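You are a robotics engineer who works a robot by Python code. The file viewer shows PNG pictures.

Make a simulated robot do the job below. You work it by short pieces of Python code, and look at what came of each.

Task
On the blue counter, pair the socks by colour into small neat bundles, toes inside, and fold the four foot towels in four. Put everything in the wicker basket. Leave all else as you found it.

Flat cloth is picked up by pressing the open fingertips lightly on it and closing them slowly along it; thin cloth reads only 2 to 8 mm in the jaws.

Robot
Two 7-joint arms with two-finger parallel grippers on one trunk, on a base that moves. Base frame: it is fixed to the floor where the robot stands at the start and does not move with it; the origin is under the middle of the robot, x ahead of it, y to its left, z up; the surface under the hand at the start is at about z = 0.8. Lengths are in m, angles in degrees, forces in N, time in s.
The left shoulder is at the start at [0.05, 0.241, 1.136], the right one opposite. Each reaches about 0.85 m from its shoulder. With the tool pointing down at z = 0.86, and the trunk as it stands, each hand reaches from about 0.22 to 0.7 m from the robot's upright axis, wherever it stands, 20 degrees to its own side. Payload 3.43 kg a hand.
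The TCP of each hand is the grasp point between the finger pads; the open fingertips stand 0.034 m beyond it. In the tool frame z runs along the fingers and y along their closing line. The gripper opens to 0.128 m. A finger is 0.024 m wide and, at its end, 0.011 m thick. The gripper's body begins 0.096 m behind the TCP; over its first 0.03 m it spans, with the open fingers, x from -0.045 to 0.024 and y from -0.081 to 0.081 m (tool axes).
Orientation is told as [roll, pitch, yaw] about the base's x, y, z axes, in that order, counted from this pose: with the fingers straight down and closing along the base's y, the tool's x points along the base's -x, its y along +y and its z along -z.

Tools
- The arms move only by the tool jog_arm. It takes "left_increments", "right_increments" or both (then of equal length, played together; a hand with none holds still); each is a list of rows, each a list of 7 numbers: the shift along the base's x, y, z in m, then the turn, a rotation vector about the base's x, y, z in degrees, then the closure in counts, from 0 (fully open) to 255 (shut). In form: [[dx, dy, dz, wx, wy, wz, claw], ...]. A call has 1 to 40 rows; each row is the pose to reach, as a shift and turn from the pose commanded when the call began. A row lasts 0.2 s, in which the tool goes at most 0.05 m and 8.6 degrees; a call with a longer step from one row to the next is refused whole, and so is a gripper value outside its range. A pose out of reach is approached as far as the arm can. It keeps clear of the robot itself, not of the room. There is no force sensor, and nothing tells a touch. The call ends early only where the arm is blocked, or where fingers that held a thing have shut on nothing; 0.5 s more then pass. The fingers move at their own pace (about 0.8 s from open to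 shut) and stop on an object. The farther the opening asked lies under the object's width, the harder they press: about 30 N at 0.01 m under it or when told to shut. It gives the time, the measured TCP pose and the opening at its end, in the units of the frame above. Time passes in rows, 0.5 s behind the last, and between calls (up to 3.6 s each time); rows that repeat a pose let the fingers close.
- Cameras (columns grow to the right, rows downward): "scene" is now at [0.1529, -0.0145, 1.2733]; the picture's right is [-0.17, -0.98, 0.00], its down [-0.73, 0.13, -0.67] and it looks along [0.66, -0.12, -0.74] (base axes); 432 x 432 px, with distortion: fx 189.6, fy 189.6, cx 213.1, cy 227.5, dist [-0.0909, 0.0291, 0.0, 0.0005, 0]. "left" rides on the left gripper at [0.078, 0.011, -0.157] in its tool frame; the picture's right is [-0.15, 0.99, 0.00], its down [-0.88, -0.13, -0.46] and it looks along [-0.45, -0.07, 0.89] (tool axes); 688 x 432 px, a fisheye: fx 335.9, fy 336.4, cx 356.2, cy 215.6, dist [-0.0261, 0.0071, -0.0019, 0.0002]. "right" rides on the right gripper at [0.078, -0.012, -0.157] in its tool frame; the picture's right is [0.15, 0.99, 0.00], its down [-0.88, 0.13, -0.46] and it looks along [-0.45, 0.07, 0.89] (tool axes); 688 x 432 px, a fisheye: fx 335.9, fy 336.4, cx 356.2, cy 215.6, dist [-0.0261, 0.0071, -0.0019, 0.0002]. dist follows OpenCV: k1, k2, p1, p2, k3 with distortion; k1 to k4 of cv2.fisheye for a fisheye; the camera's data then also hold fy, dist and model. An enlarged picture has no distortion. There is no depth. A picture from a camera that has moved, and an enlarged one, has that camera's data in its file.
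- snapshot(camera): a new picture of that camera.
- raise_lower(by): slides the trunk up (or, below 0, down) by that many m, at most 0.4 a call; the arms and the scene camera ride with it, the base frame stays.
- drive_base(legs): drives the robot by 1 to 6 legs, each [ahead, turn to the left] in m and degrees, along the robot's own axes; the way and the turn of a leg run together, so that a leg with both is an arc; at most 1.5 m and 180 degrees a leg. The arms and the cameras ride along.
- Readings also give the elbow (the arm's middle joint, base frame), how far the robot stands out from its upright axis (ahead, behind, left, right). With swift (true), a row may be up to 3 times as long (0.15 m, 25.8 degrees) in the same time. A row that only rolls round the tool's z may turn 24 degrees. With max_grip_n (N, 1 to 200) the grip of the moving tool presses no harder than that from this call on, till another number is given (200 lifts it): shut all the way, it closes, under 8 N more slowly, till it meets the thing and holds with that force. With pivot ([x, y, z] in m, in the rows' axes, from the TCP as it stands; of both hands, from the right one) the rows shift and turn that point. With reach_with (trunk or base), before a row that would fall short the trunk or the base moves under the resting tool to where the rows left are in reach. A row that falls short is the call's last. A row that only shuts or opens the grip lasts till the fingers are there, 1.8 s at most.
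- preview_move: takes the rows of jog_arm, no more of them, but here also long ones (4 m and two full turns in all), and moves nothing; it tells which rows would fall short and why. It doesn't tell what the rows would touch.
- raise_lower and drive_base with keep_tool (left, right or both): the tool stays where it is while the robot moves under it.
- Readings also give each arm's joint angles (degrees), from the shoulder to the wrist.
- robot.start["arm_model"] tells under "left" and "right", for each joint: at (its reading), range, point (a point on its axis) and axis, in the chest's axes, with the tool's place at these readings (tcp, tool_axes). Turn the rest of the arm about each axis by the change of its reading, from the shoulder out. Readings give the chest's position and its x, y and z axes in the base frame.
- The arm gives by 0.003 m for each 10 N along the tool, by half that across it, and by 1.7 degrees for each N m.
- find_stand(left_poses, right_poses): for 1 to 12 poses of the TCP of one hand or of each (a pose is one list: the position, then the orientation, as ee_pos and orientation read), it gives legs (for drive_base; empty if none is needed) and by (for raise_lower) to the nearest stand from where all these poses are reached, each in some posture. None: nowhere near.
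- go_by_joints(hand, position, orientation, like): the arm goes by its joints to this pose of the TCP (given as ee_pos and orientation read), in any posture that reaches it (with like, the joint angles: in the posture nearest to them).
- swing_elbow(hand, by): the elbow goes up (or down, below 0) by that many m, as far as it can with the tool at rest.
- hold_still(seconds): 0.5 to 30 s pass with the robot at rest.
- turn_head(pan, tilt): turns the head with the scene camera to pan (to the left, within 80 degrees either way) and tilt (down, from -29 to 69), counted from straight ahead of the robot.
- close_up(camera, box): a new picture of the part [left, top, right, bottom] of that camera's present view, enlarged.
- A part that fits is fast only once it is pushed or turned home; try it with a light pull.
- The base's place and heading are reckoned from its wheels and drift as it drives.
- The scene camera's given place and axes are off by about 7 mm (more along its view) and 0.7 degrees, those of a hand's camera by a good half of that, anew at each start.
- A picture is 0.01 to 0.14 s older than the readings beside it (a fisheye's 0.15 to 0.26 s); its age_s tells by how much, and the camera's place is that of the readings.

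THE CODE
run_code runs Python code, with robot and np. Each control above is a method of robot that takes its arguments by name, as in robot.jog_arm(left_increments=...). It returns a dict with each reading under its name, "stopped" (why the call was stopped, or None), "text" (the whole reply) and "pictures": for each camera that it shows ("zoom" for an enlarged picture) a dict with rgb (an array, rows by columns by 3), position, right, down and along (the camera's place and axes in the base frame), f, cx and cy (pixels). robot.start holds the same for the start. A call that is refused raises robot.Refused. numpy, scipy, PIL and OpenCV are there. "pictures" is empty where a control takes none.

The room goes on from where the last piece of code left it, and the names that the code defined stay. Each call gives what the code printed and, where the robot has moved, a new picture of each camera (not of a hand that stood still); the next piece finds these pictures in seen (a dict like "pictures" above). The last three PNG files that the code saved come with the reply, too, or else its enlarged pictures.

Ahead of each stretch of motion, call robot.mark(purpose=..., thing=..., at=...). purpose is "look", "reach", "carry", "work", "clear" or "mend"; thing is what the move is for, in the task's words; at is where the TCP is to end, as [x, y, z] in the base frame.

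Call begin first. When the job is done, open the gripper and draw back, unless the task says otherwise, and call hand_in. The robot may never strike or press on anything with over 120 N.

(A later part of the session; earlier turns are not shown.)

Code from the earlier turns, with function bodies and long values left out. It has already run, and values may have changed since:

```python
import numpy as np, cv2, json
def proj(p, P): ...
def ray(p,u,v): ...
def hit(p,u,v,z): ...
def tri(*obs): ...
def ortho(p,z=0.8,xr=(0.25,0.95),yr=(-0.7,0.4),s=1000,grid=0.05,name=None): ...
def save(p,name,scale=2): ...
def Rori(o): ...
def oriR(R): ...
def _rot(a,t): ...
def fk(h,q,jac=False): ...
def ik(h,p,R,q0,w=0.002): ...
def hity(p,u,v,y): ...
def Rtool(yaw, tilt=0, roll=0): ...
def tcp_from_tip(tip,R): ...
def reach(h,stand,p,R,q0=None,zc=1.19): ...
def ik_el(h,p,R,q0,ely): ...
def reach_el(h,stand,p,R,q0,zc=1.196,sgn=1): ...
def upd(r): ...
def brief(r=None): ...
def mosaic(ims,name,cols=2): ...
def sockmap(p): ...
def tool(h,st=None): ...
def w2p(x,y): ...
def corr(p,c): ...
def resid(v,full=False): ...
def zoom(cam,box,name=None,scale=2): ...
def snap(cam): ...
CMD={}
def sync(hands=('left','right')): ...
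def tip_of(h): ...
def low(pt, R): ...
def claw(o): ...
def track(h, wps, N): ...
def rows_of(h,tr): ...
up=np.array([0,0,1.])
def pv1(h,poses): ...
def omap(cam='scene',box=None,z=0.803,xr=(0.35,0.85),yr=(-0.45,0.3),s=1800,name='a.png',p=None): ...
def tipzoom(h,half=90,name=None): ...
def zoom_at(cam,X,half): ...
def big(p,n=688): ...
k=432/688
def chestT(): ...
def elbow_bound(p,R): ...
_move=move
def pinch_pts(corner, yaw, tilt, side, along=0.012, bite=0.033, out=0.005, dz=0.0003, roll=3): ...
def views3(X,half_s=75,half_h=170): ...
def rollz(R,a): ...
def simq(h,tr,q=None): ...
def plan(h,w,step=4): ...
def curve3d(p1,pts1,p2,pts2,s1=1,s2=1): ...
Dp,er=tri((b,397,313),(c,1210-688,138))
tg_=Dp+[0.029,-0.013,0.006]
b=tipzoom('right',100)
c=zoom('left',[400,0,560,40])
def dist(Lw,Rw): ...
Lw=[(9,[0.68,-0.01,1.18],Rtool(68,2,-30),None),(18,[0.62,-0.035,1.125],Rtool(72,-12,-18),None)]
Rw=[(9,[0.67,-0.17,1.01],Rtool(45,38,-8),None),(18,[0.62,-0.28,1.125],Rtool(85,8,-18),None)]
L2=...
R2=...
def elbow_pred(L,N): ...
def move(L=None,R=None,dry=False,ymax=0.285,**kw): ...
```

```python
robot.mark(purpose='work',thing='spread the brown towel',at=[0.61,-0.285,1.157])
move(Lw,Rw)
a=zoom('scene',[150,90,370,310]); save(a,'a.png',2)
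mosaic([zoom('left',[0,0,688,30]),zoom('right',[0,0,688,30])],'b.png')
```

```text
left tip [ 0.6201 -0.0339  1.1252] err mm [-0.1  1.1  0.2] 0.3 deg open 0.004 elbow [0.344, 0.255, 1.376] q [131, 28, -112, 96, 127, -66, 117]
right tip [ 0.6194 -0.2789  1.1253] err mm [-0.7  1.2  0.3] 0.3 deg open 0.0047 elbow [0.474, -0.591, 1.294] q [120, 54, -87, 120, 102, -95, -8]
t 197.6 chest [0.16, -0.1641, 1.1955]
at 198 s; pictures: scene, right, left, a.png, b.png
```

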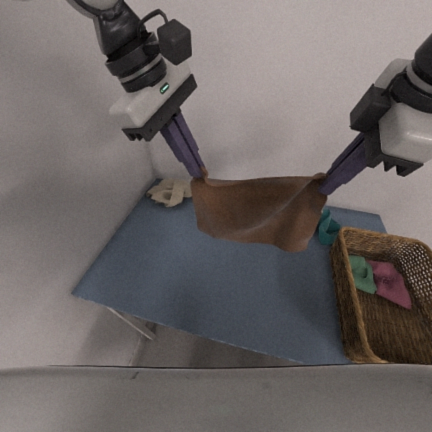

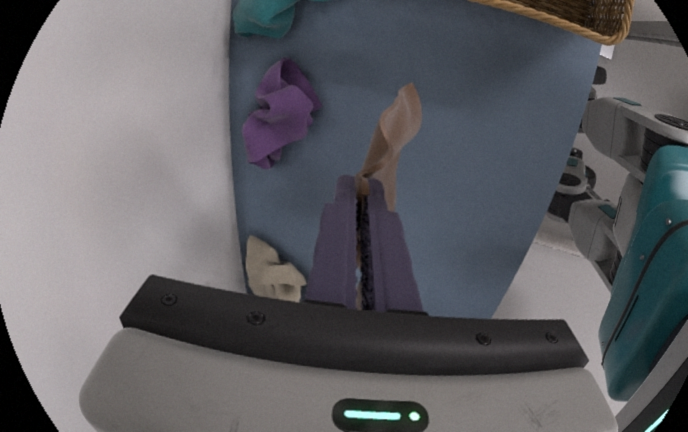

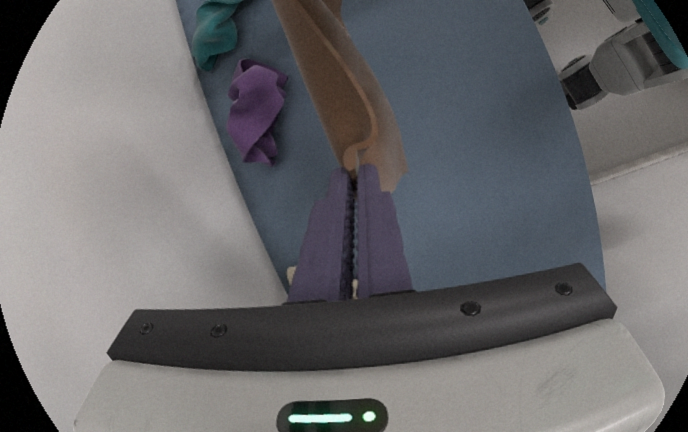

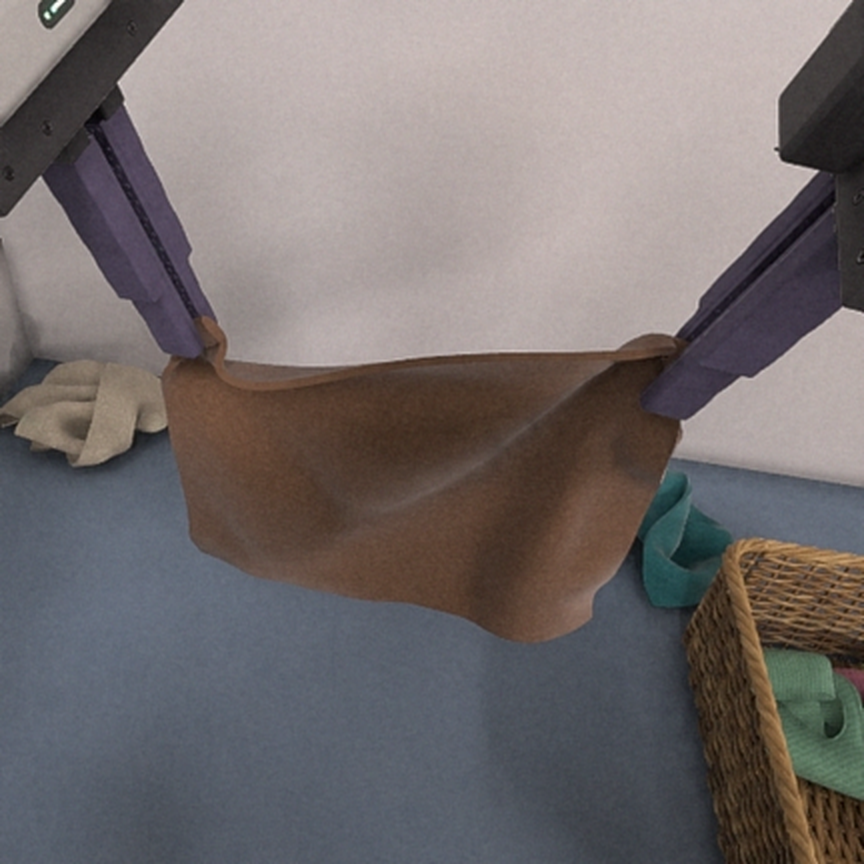

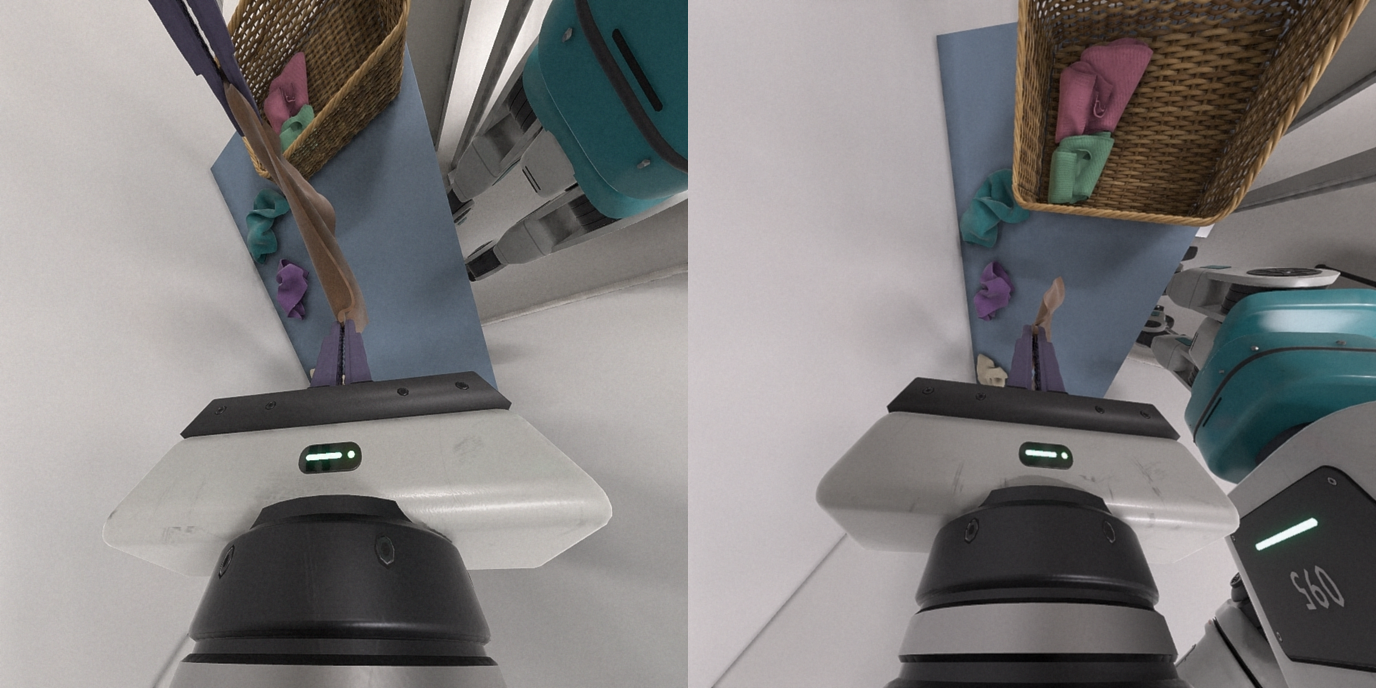

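```python
def hitx(p,u,v,x):
    w=ray(p,u,v); t=(x-p['position'][0])/w[0]; return p['position']+t*w
print([hitx(a,u/2,v/2,0.61).round(3) for u,v in[(192,540),(400,603),(590,622)]])
robot.mark(purpose='work',thing='lay down the lower half of the brown towel',at=[0.735,-0.29,0.99])
yl,yr=-0.03,-0.287
prof=[(4,0.585,1.105),(7,0.605,1.065),(12,0.695,1.0),(17,0.745,0.955)]
RLs=[Rtool(72,-12,-16),Rtool(70,-12,-16),Rtool(62,-6,-18),Rtool(52,2,-16)]
RRs=[Rtool(85,6,-14),Rtool(85,6,-14),Rtool(85,6,-18),Rtool(85,4,-20)]
move([(n,[x,yl,z],R,None) for (n,x,z),R in zip(prof,RLs)],[(n,[x,yr,z],R,None) for (n,x,z),R in zip(prof,RRs)])
a=zoom('scene',[175,165,335,325]); save(a,'a.png',2)
ortho(a,z=0.803,xr=(0.5,0.85),yr=(-0.38,0.06),s=2800,grid=0.02,name='b.png')
```

```text
[array([ 0.61 , -0.028,  0.966]), array([ 0.61 , -0.181,  0.932]), array([ 0.61 , -0.308,  0.945])]
left tip [ 0.7448 -0.0297  0.9552] err mm [-0.4  0.3  0.1] 0.4 deg open 0.004 elbow [0.441, 0.178, 1.284] q [108, 10, -118, 69, 114, -59, 93]
right tip [ 0.7449 -0.2856  0.9553] err mm [-0.   1.4  0.3] 0.2 deg open 0.0047 elbow [0.514, -0.563, 1.23] q [100, 49, -100, 105, 78, -76, -16]
t 202.3 chest [0.1599, -0.1642, 1.1956]
at 202 s; pictures: scene, right, left, a.png, b.png
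```

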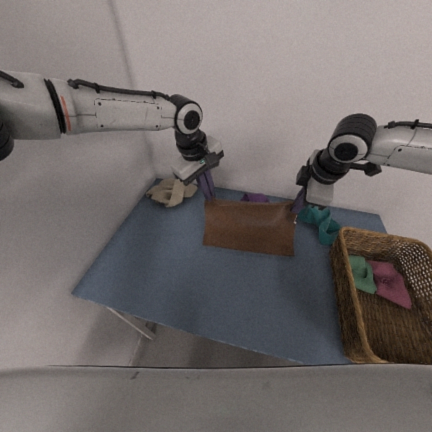

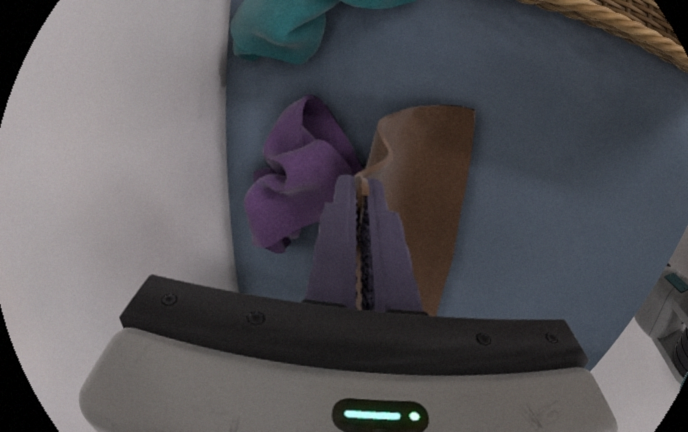

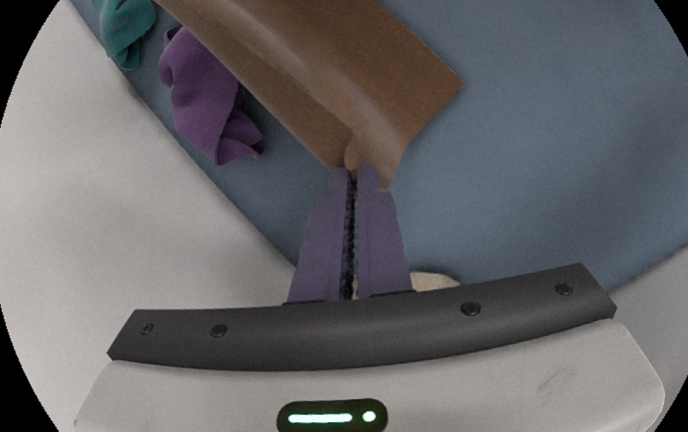

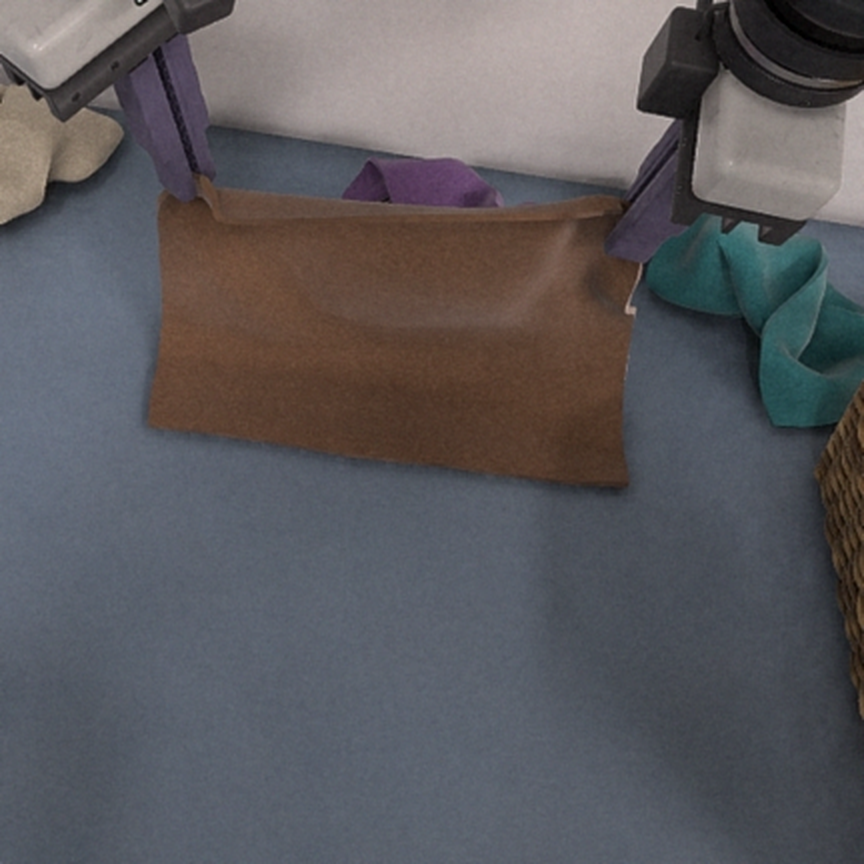

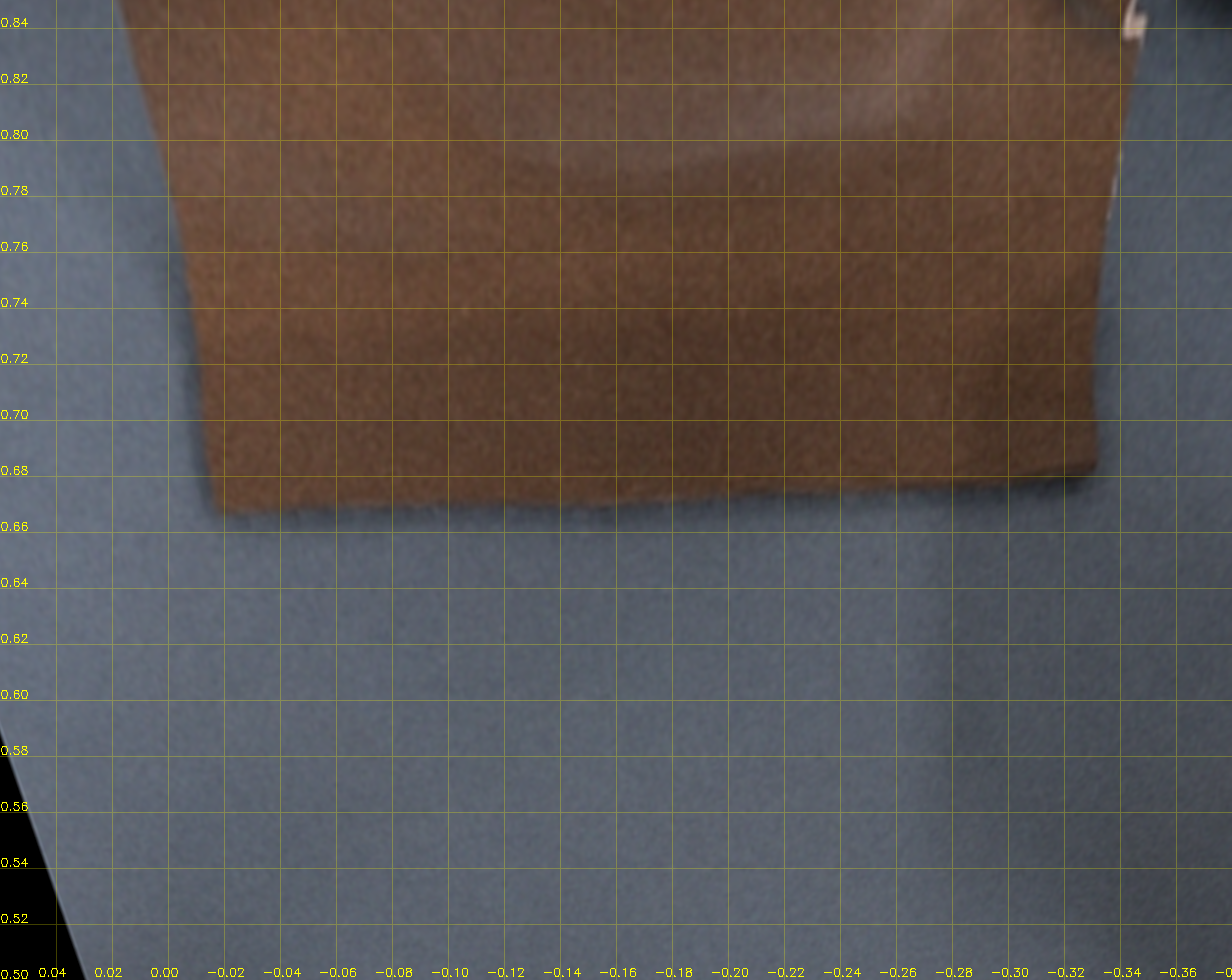

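```python
a=zoom_at('scene',[0.745,-0.285,0.96],18); a2=zoom_at('scene',[0.745,-0.03,0.96],18); b=zoom('right',[320,70,500,250]); c=zoom('left',[300,40,480,220])
mosaic([big(a2),big(a),c,b],'a.png')
sc=zoom('scene',[175,165,335,325])
```

```text
at 203 s; pictures: a.png
```

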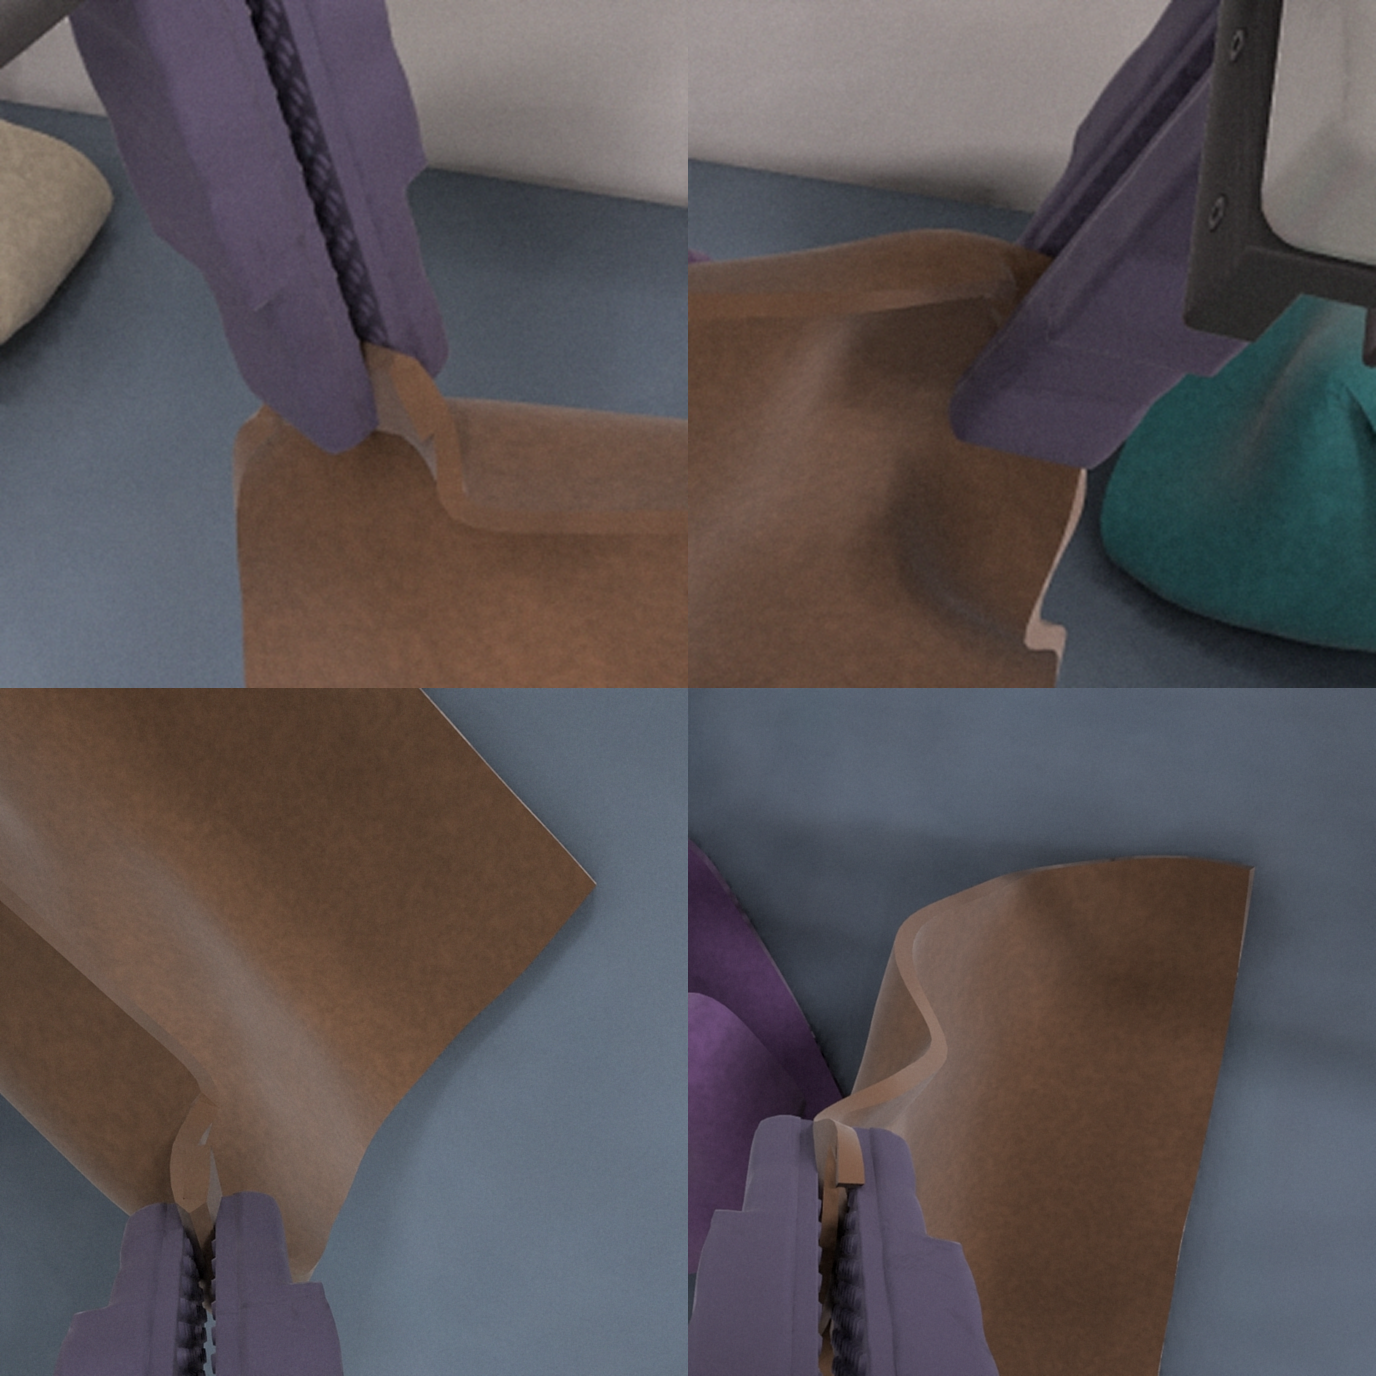

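```python
cl,e1=tri((c,596,197),(sc,75,212.5)); crr,e2=tri((b,565,180),(sc,314,243)); print(cl.round(3),e1,crr.round(3),e2,np.linalg.norm(cl-crr))
print(hit(c,596,197,0.803).round(3),hit(b,565,180,0.803).round(3))
RLe=Rtool(12,28,-3); RRe=Rtool(85,3,-42)
robot.mark(purpose='work',thing='fold the brown towel in half',at=[0.69,-0.31,0.84])
Lw=[(5,[0.752,-0.04,0.895],Rtool(35,14,-10),None),(9,[0.72,-0.045,0.853],Rtool(20,24,-5),None),(13,[0.688,-0.046,0.822],RLe,None)]
Rw=[(5,[0.758,-0.298,0.885],Rtool(85,4,-26),None),(9,[0.74,-0.305,0.845],Rtool(85,3,-36),None),(13,[0.718,-0.308,0.82],RRe,None)]
move(Lw,Rw)
a=zoom('scene',[185,175,315,305]); b=zoom('right',[250,40,520,310]); c=zoom('left',[150,0,450,300])
mosaic([big(a),b,c],'a.png')
```

```text
[ 0.67  -0.016  0.799] [0.0021120489839385964, 0.0021120489839386285] [ 0.68  -0.328  0.808] [0.0020378022166075587, 0.0020378022166075154] 0.3120968002060043
[ 0.67  -0.015  0.803] [ 0.681 -0.326  0.803]
left tip [ 0.6879 -0.0453  0.8222] err mm [-0.1  0.8  0.2] 0.2 deg open 0.004 elbow [0.456, 0.167, 1.228] q [98, 7, -125, 94, 63, -54, 103]
right tip [ 0.7181 -0.3065  0.8201] err mm [0.2 1.4 0.2] 0.2 deg open 0.0047 elbow [0.503, -0.575, 1.149] q [79, 52, -114, 120, 21, -71, 18]
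t 205.8 chest [0.16, -0.1642, 1.1955]
at 206 s; pictures: scene, right, left, a.png
```

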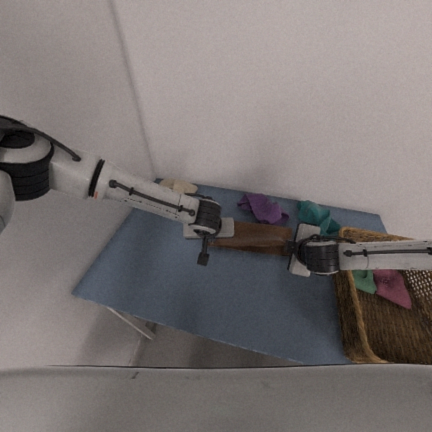

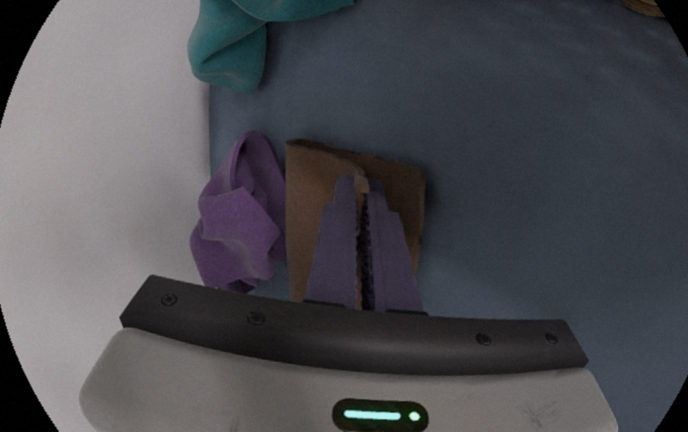

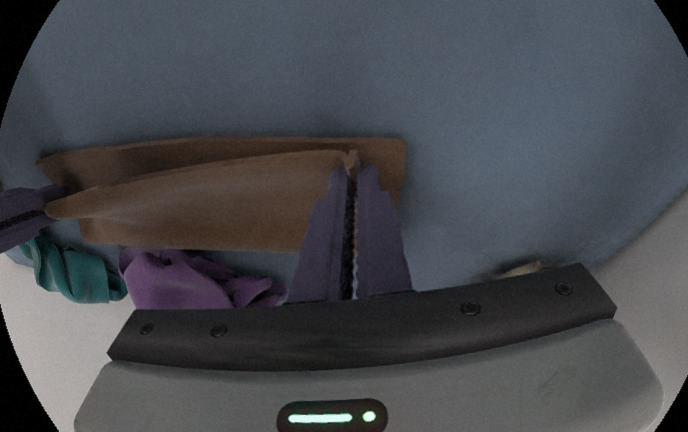

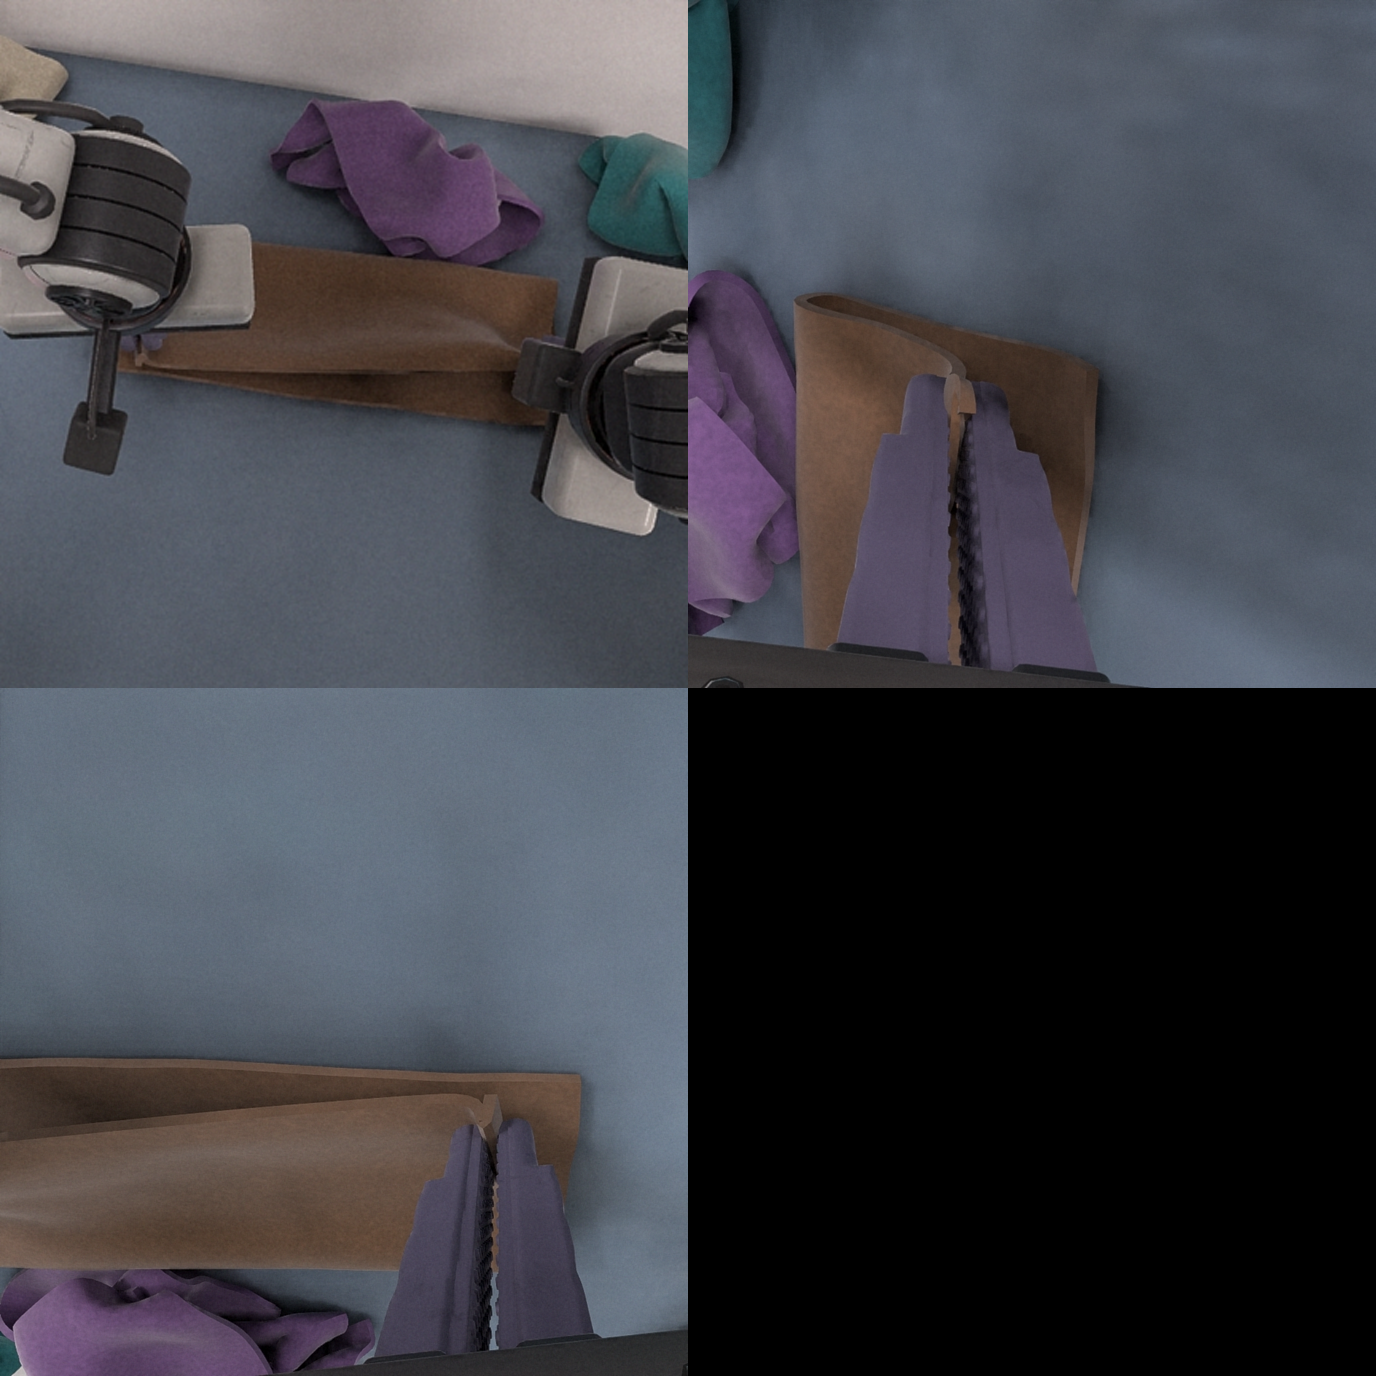

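```python
for nm,uv in[('crease',(107,300)),('bottom corner',(410,368)),('top at tip',(268,372)),('top corner',(287,413))]:
    print(nm,hity(b,*uv,-0.324).round(3))
print('L bottom corner',hit(c,580,1076-688,0.803).round(3),'edge',[hit(c,u,v-688,0.803).round(3) for u,v in[(300,1065),(0,1059)]])
print('L top edge',[hit(c,u,v-688,0.818).round(3) for u,v in[(487,1095),(440,1094),(300,1107),(0,1138)]])
print('crease',[hit(c,u,v-688,0.812).round(3) for u,v in[(400,1270),(0,1268)]])
print('scene top edge',[hit(a,u*k,v*k,0.82).round(3) for u,v in[(170,368),(350,373),(510,370)]],'bottom',[hit(a,u*k,v*k,0.803).round(3) for u,v in[(120,371),(350,402),(540,426)]])
```

```text
crease [ 0.785 -0.324  0.824]
bottom corner [ 0.687 -0.324  0.794]
top at tip [ 0.709 -0.324  0.831]
top corner [ 0.688 -0.324  0.848]
L bottom corner [ 0.668 -0.017  0.803] edge [array([ 0.669, -0.115,  0.803]), array([ 0.674, -0.215,  0.803])]
L top edge [array([ 0.665, -0.05 ,  0.818]), array([ 0.665, -0.066,  0.818]), array([ 0.674, -0.113,  0.818]), array([ 0.698, -0.223,  0.818])]
crease [array([ 0.8  , -0.087,  0.812]), array([ 0.81 , -0.293,  0.812])]
scene top edge [array([ 0.664, -0.072,  0.82 ]), array([ 0.684, -0.188,  0.82 ]), array([ 0.707, -0.29 ,  0.82 ])] bottom [array([ 0.667, -0.037,  0.803]), array([ 0.673, -0.191,  0.803]), array([ 0.679, -0.313,  0.803])]
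at 206 s; pictures: none, as the robot has not moved
```

```python
Lw=[(4,[0.691,-0.047,0.8125],Rtool(5,28,-3),None),(5,None,None,None),(9,[0.69,-0.031,0.813],None,0.04),(13,[0.675,-0.025,0.87],None,None),(22,[0.70,0.10,0.98],Rtool(-25,8),0.05)]
Rw=[(4,[0.697,-0.31,0.816],Rtool(88,3,-45),None),(5,None,None,None),(7,[0.692,-0.31,0.818],None,0.018),(10,[0.665,-0.31,0.822],None,0.022),(13,[0.645,-0.305,0.86],Rtool(80,3,-36),0.035),(22,[0.69,-0.22,0.92],Rtool(20,8,0),0.045)]
move(Lw,Rw)
a=zoom('scene',[190,190,310,310]); b=zoom('left',[40,40,340,300])
ortho(a,z=0.806,xr=(0.62,0.84),yr=(-0.36,0.02),s=3400,grid=0.02,name='a.png'); ortho(zoom('right',[0,0,688,30]),z=0.806,xr=(0.62,0.84),yr=(-0.36,0.02),s=3400,grid=0.02,name='b.png'); save(b,'c.png',1)
```

```text
left tip [0.6996 0.1005 0.98  ] err mm [-0.4  0.4  0. ] 0.1 deg open 0.0497 elbow [0.402, 0.255, 1.284] q [110, 26, -113, 74, 110, -74, 7]
right tip [ 0.6901 -0.2181  0.9206] err mm [0.1 1.8 0.6] 0.2 deg open 0.0454 elbow [0.5441, -0.51, 1.17] q [84, 38, -83, 99, 80, -89, 52]
t 210.8 chest [0.1599, -0.1641, 1.1957]
at 211 s; pictures: scene, right, left, a.png, b.png, c.png
```

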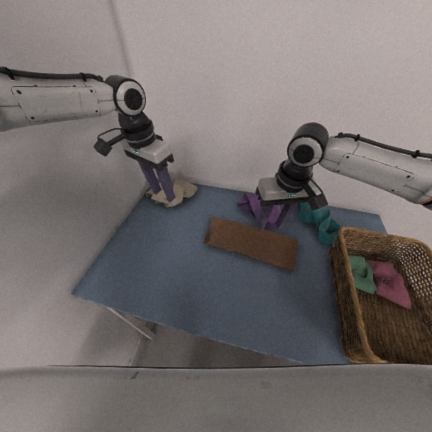

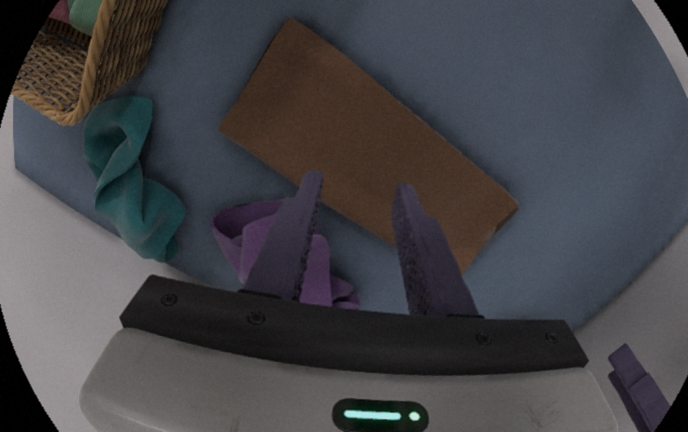

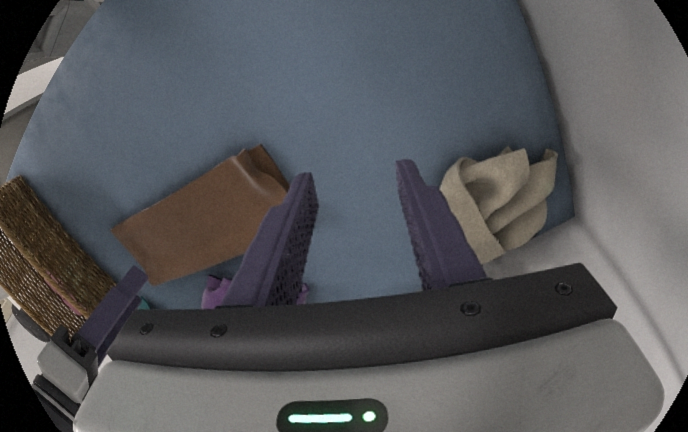

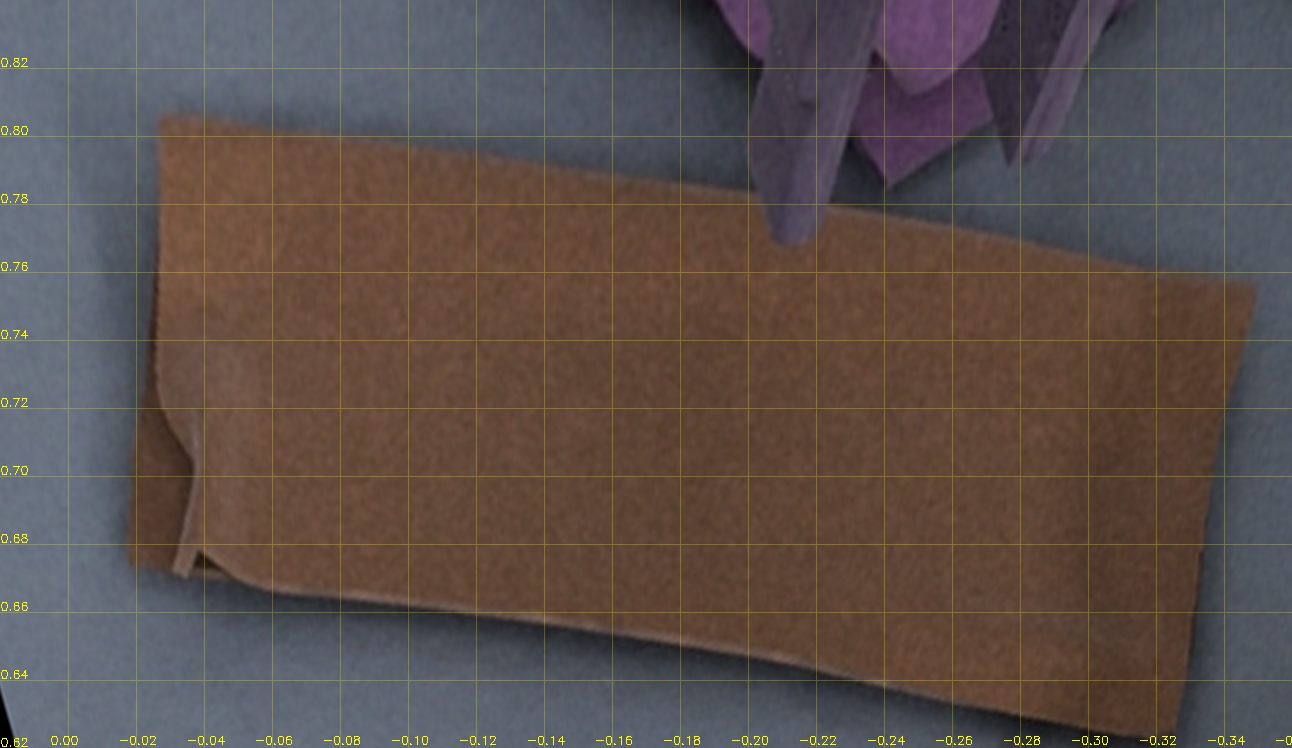

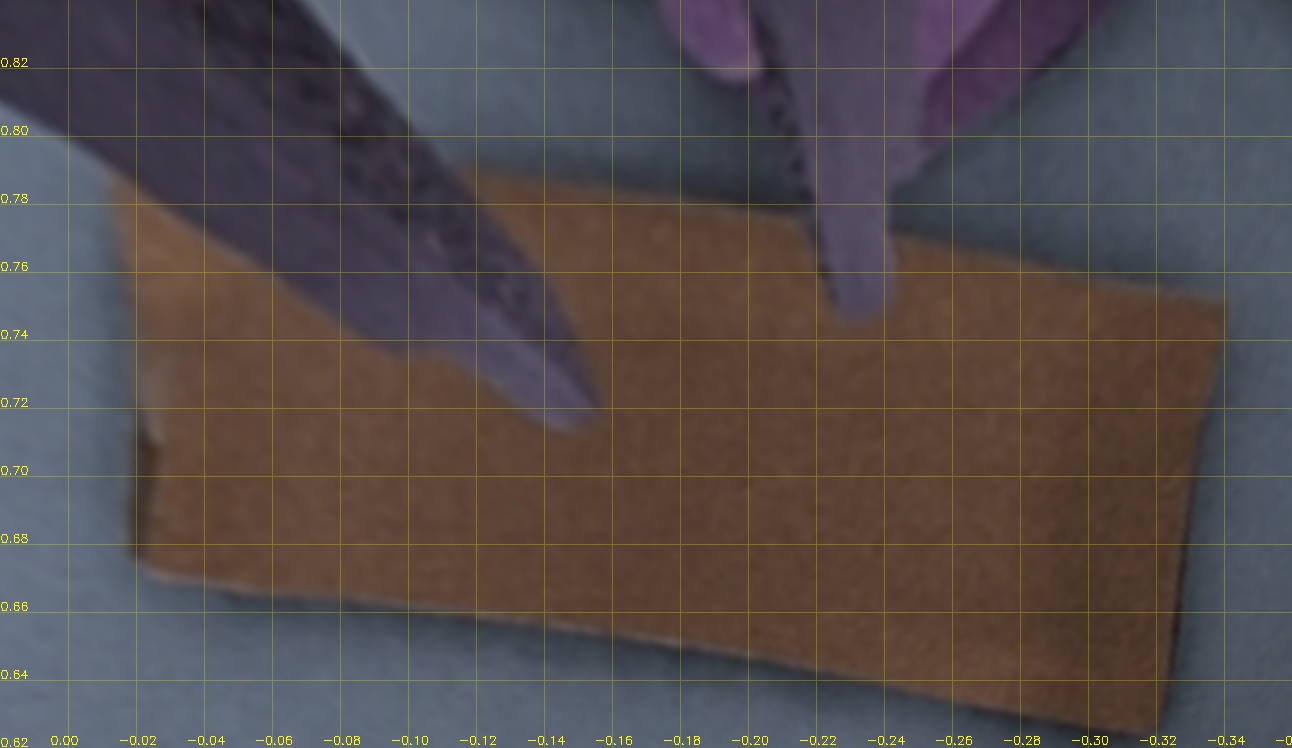

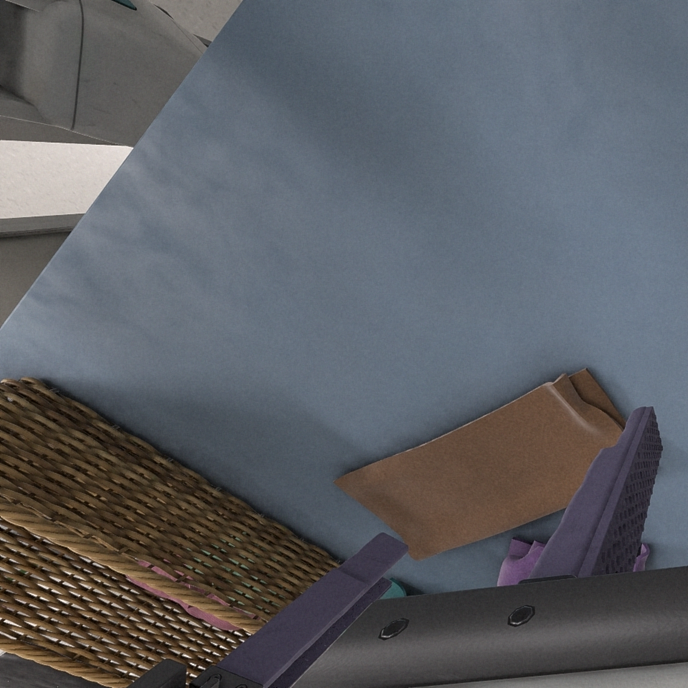

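```python
a=zoom_at('scene',[0.65,-0.29,0.805],22); a2=zoom_at('scene',[0.70,-0.05,0.805],22); b=zoom('right',[205,5,345,145]); c=zoom('left',[95,190,195,290])
mosaic([big(a2),big(a),c,b],'a.png')
```

```text
at 211 s; pictures: a.png
```

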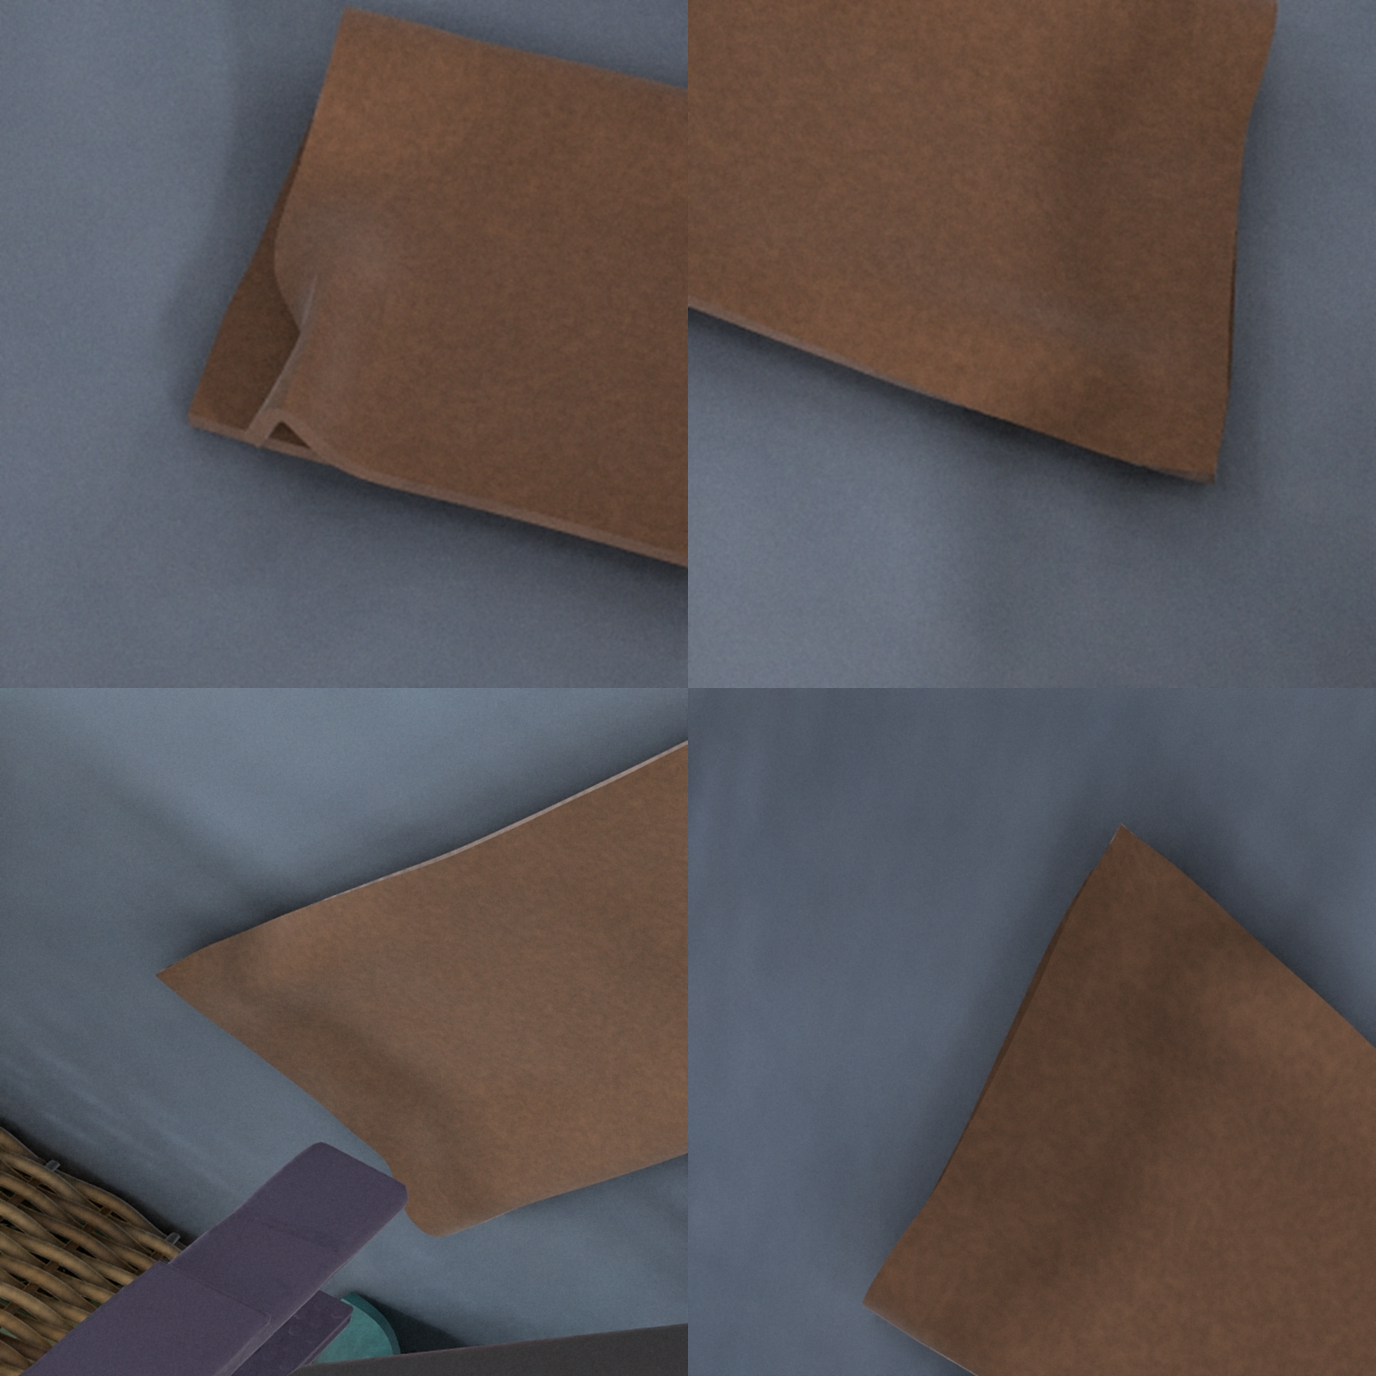

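```python
yw=-8.6
c0,c1,Rf,op=pinch_pts((0.728,-0.02),yw,8,+1,along=0.0,bite=0.034,out=0.007,dz=0.002,roll=5)
c1=c1+0.001*up
print(c0,c1,op)
robot.mark(purpose='reach',thing='left end of the half-folded brown towel',at=(c1-0.034*Rf[:,2]).tolist())
Rw=[(7,c0+[-0.005,-0.015,0.05],Rf,op),(11,c0,None,None),(12,None,None,None),(18,c1,None,0.0),(20,None,None,None)]
move(None,Rw)
mosaic([tipzoom('right',130),zoom_at('left',[0.72,-0.05,0.81],70)],'a.png')
```

```text
[ 0.73686144 -0.03485761  0.80353776] [ 0.73424457 -0.05216085  0.80453776] 0.041
right tip [ 0.734  -0.0495  0.8071] err mm [-0.2  2.6  2.6] 0.2 deg open 0.0086 elbow [0.534, -0.267, 1.123] q [76, -8, -89, 39, 69, -83, 69]
t 214.9 chest [0.1597, -0.1641, 1.1959]
at 215 s; pictures: scene, right, a.png
```

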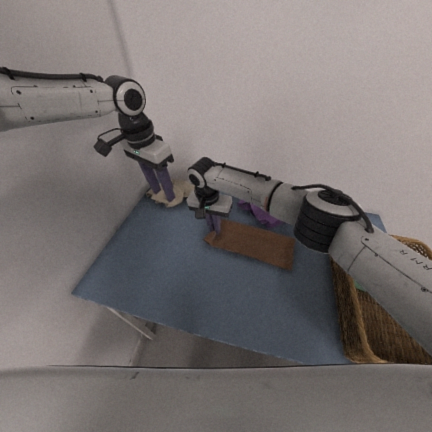

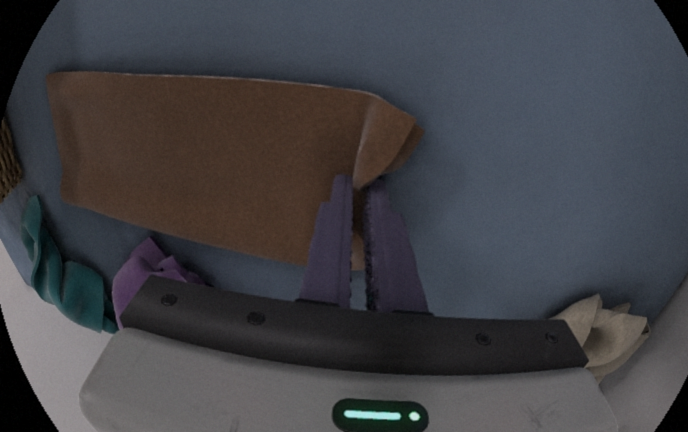

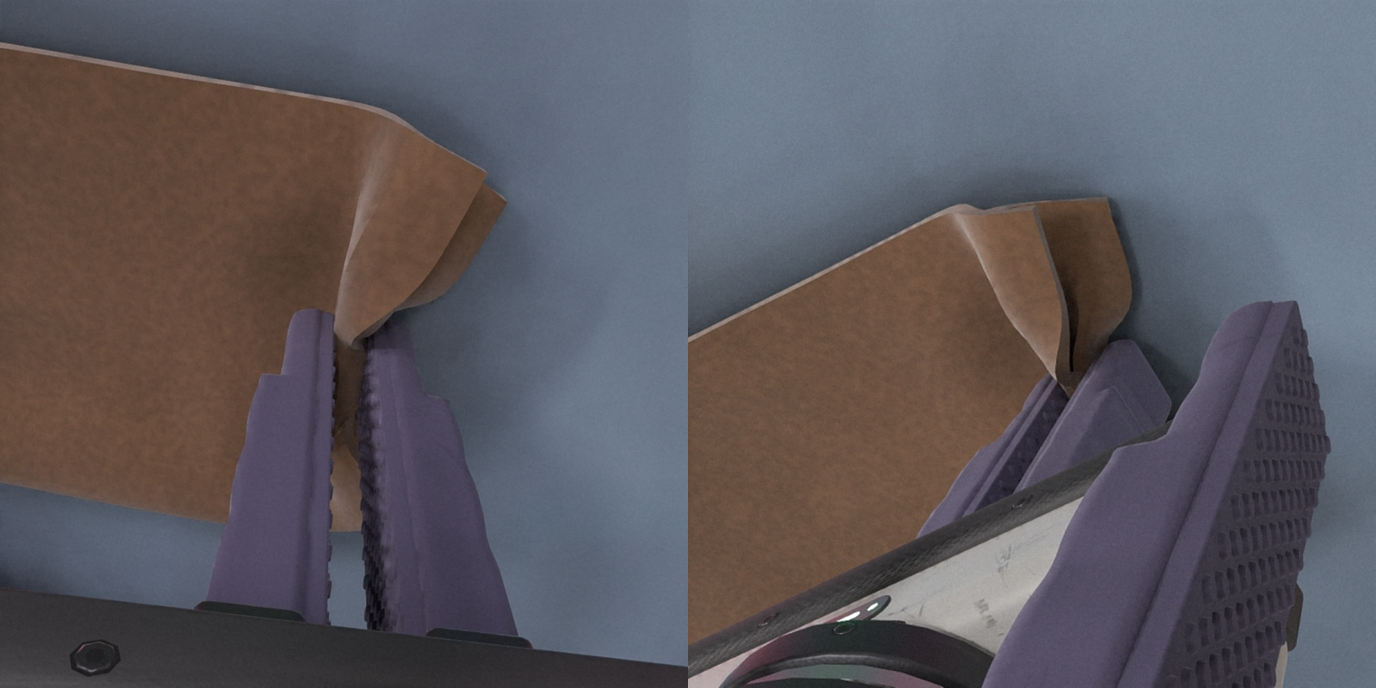

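```python
import inspect
print(tip_of('right'), tip_of('left'))
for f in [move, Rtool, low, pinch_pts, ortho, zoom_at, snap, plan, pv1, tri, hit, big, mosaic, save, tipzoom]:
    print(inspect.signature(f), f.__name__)
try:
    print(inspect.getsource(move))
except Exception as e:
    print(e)
p=snap('scene')
o=ortho(p,0.805,(0.35,1.05),(-0.75,0.35),900,0.05,'o1.png')
```

```text
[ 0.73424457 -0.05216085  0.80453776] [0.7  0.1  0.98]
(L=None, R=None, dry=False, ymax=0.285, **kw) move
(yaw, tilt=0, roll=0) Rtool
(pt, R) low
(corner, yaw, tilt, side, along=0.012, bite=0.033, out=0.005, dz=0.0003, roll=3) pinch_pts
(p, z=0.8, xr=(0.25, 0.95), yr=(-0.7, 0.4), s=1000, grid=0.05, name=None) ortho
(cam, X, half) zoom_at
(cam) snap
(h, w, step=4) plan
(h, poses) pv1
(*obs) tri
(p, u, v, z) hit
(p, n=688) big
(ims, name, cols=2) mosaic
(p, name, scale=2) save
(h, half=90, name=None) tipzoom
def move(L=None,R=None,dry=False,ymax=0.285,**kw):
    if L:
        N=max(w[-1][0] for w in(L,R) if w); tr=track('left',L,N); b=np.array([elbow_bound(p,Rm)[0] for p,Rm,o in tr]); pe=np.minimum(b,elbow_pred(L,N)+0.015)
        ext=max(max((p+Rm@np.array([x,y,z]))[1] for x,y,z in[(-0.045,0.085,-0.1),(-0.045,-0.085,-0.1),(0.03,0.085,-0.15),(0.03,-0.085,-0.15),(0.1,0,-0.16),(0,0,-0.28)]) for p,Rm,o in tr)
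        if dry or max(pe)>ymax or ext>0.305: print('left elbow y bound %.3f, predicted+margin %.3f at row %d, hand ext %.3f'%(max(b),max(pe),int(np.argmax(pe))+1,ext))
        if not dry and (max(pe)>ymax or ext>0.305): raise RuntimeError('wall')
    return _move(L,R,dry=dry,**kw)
at 215 s; pictures: o1.png
```

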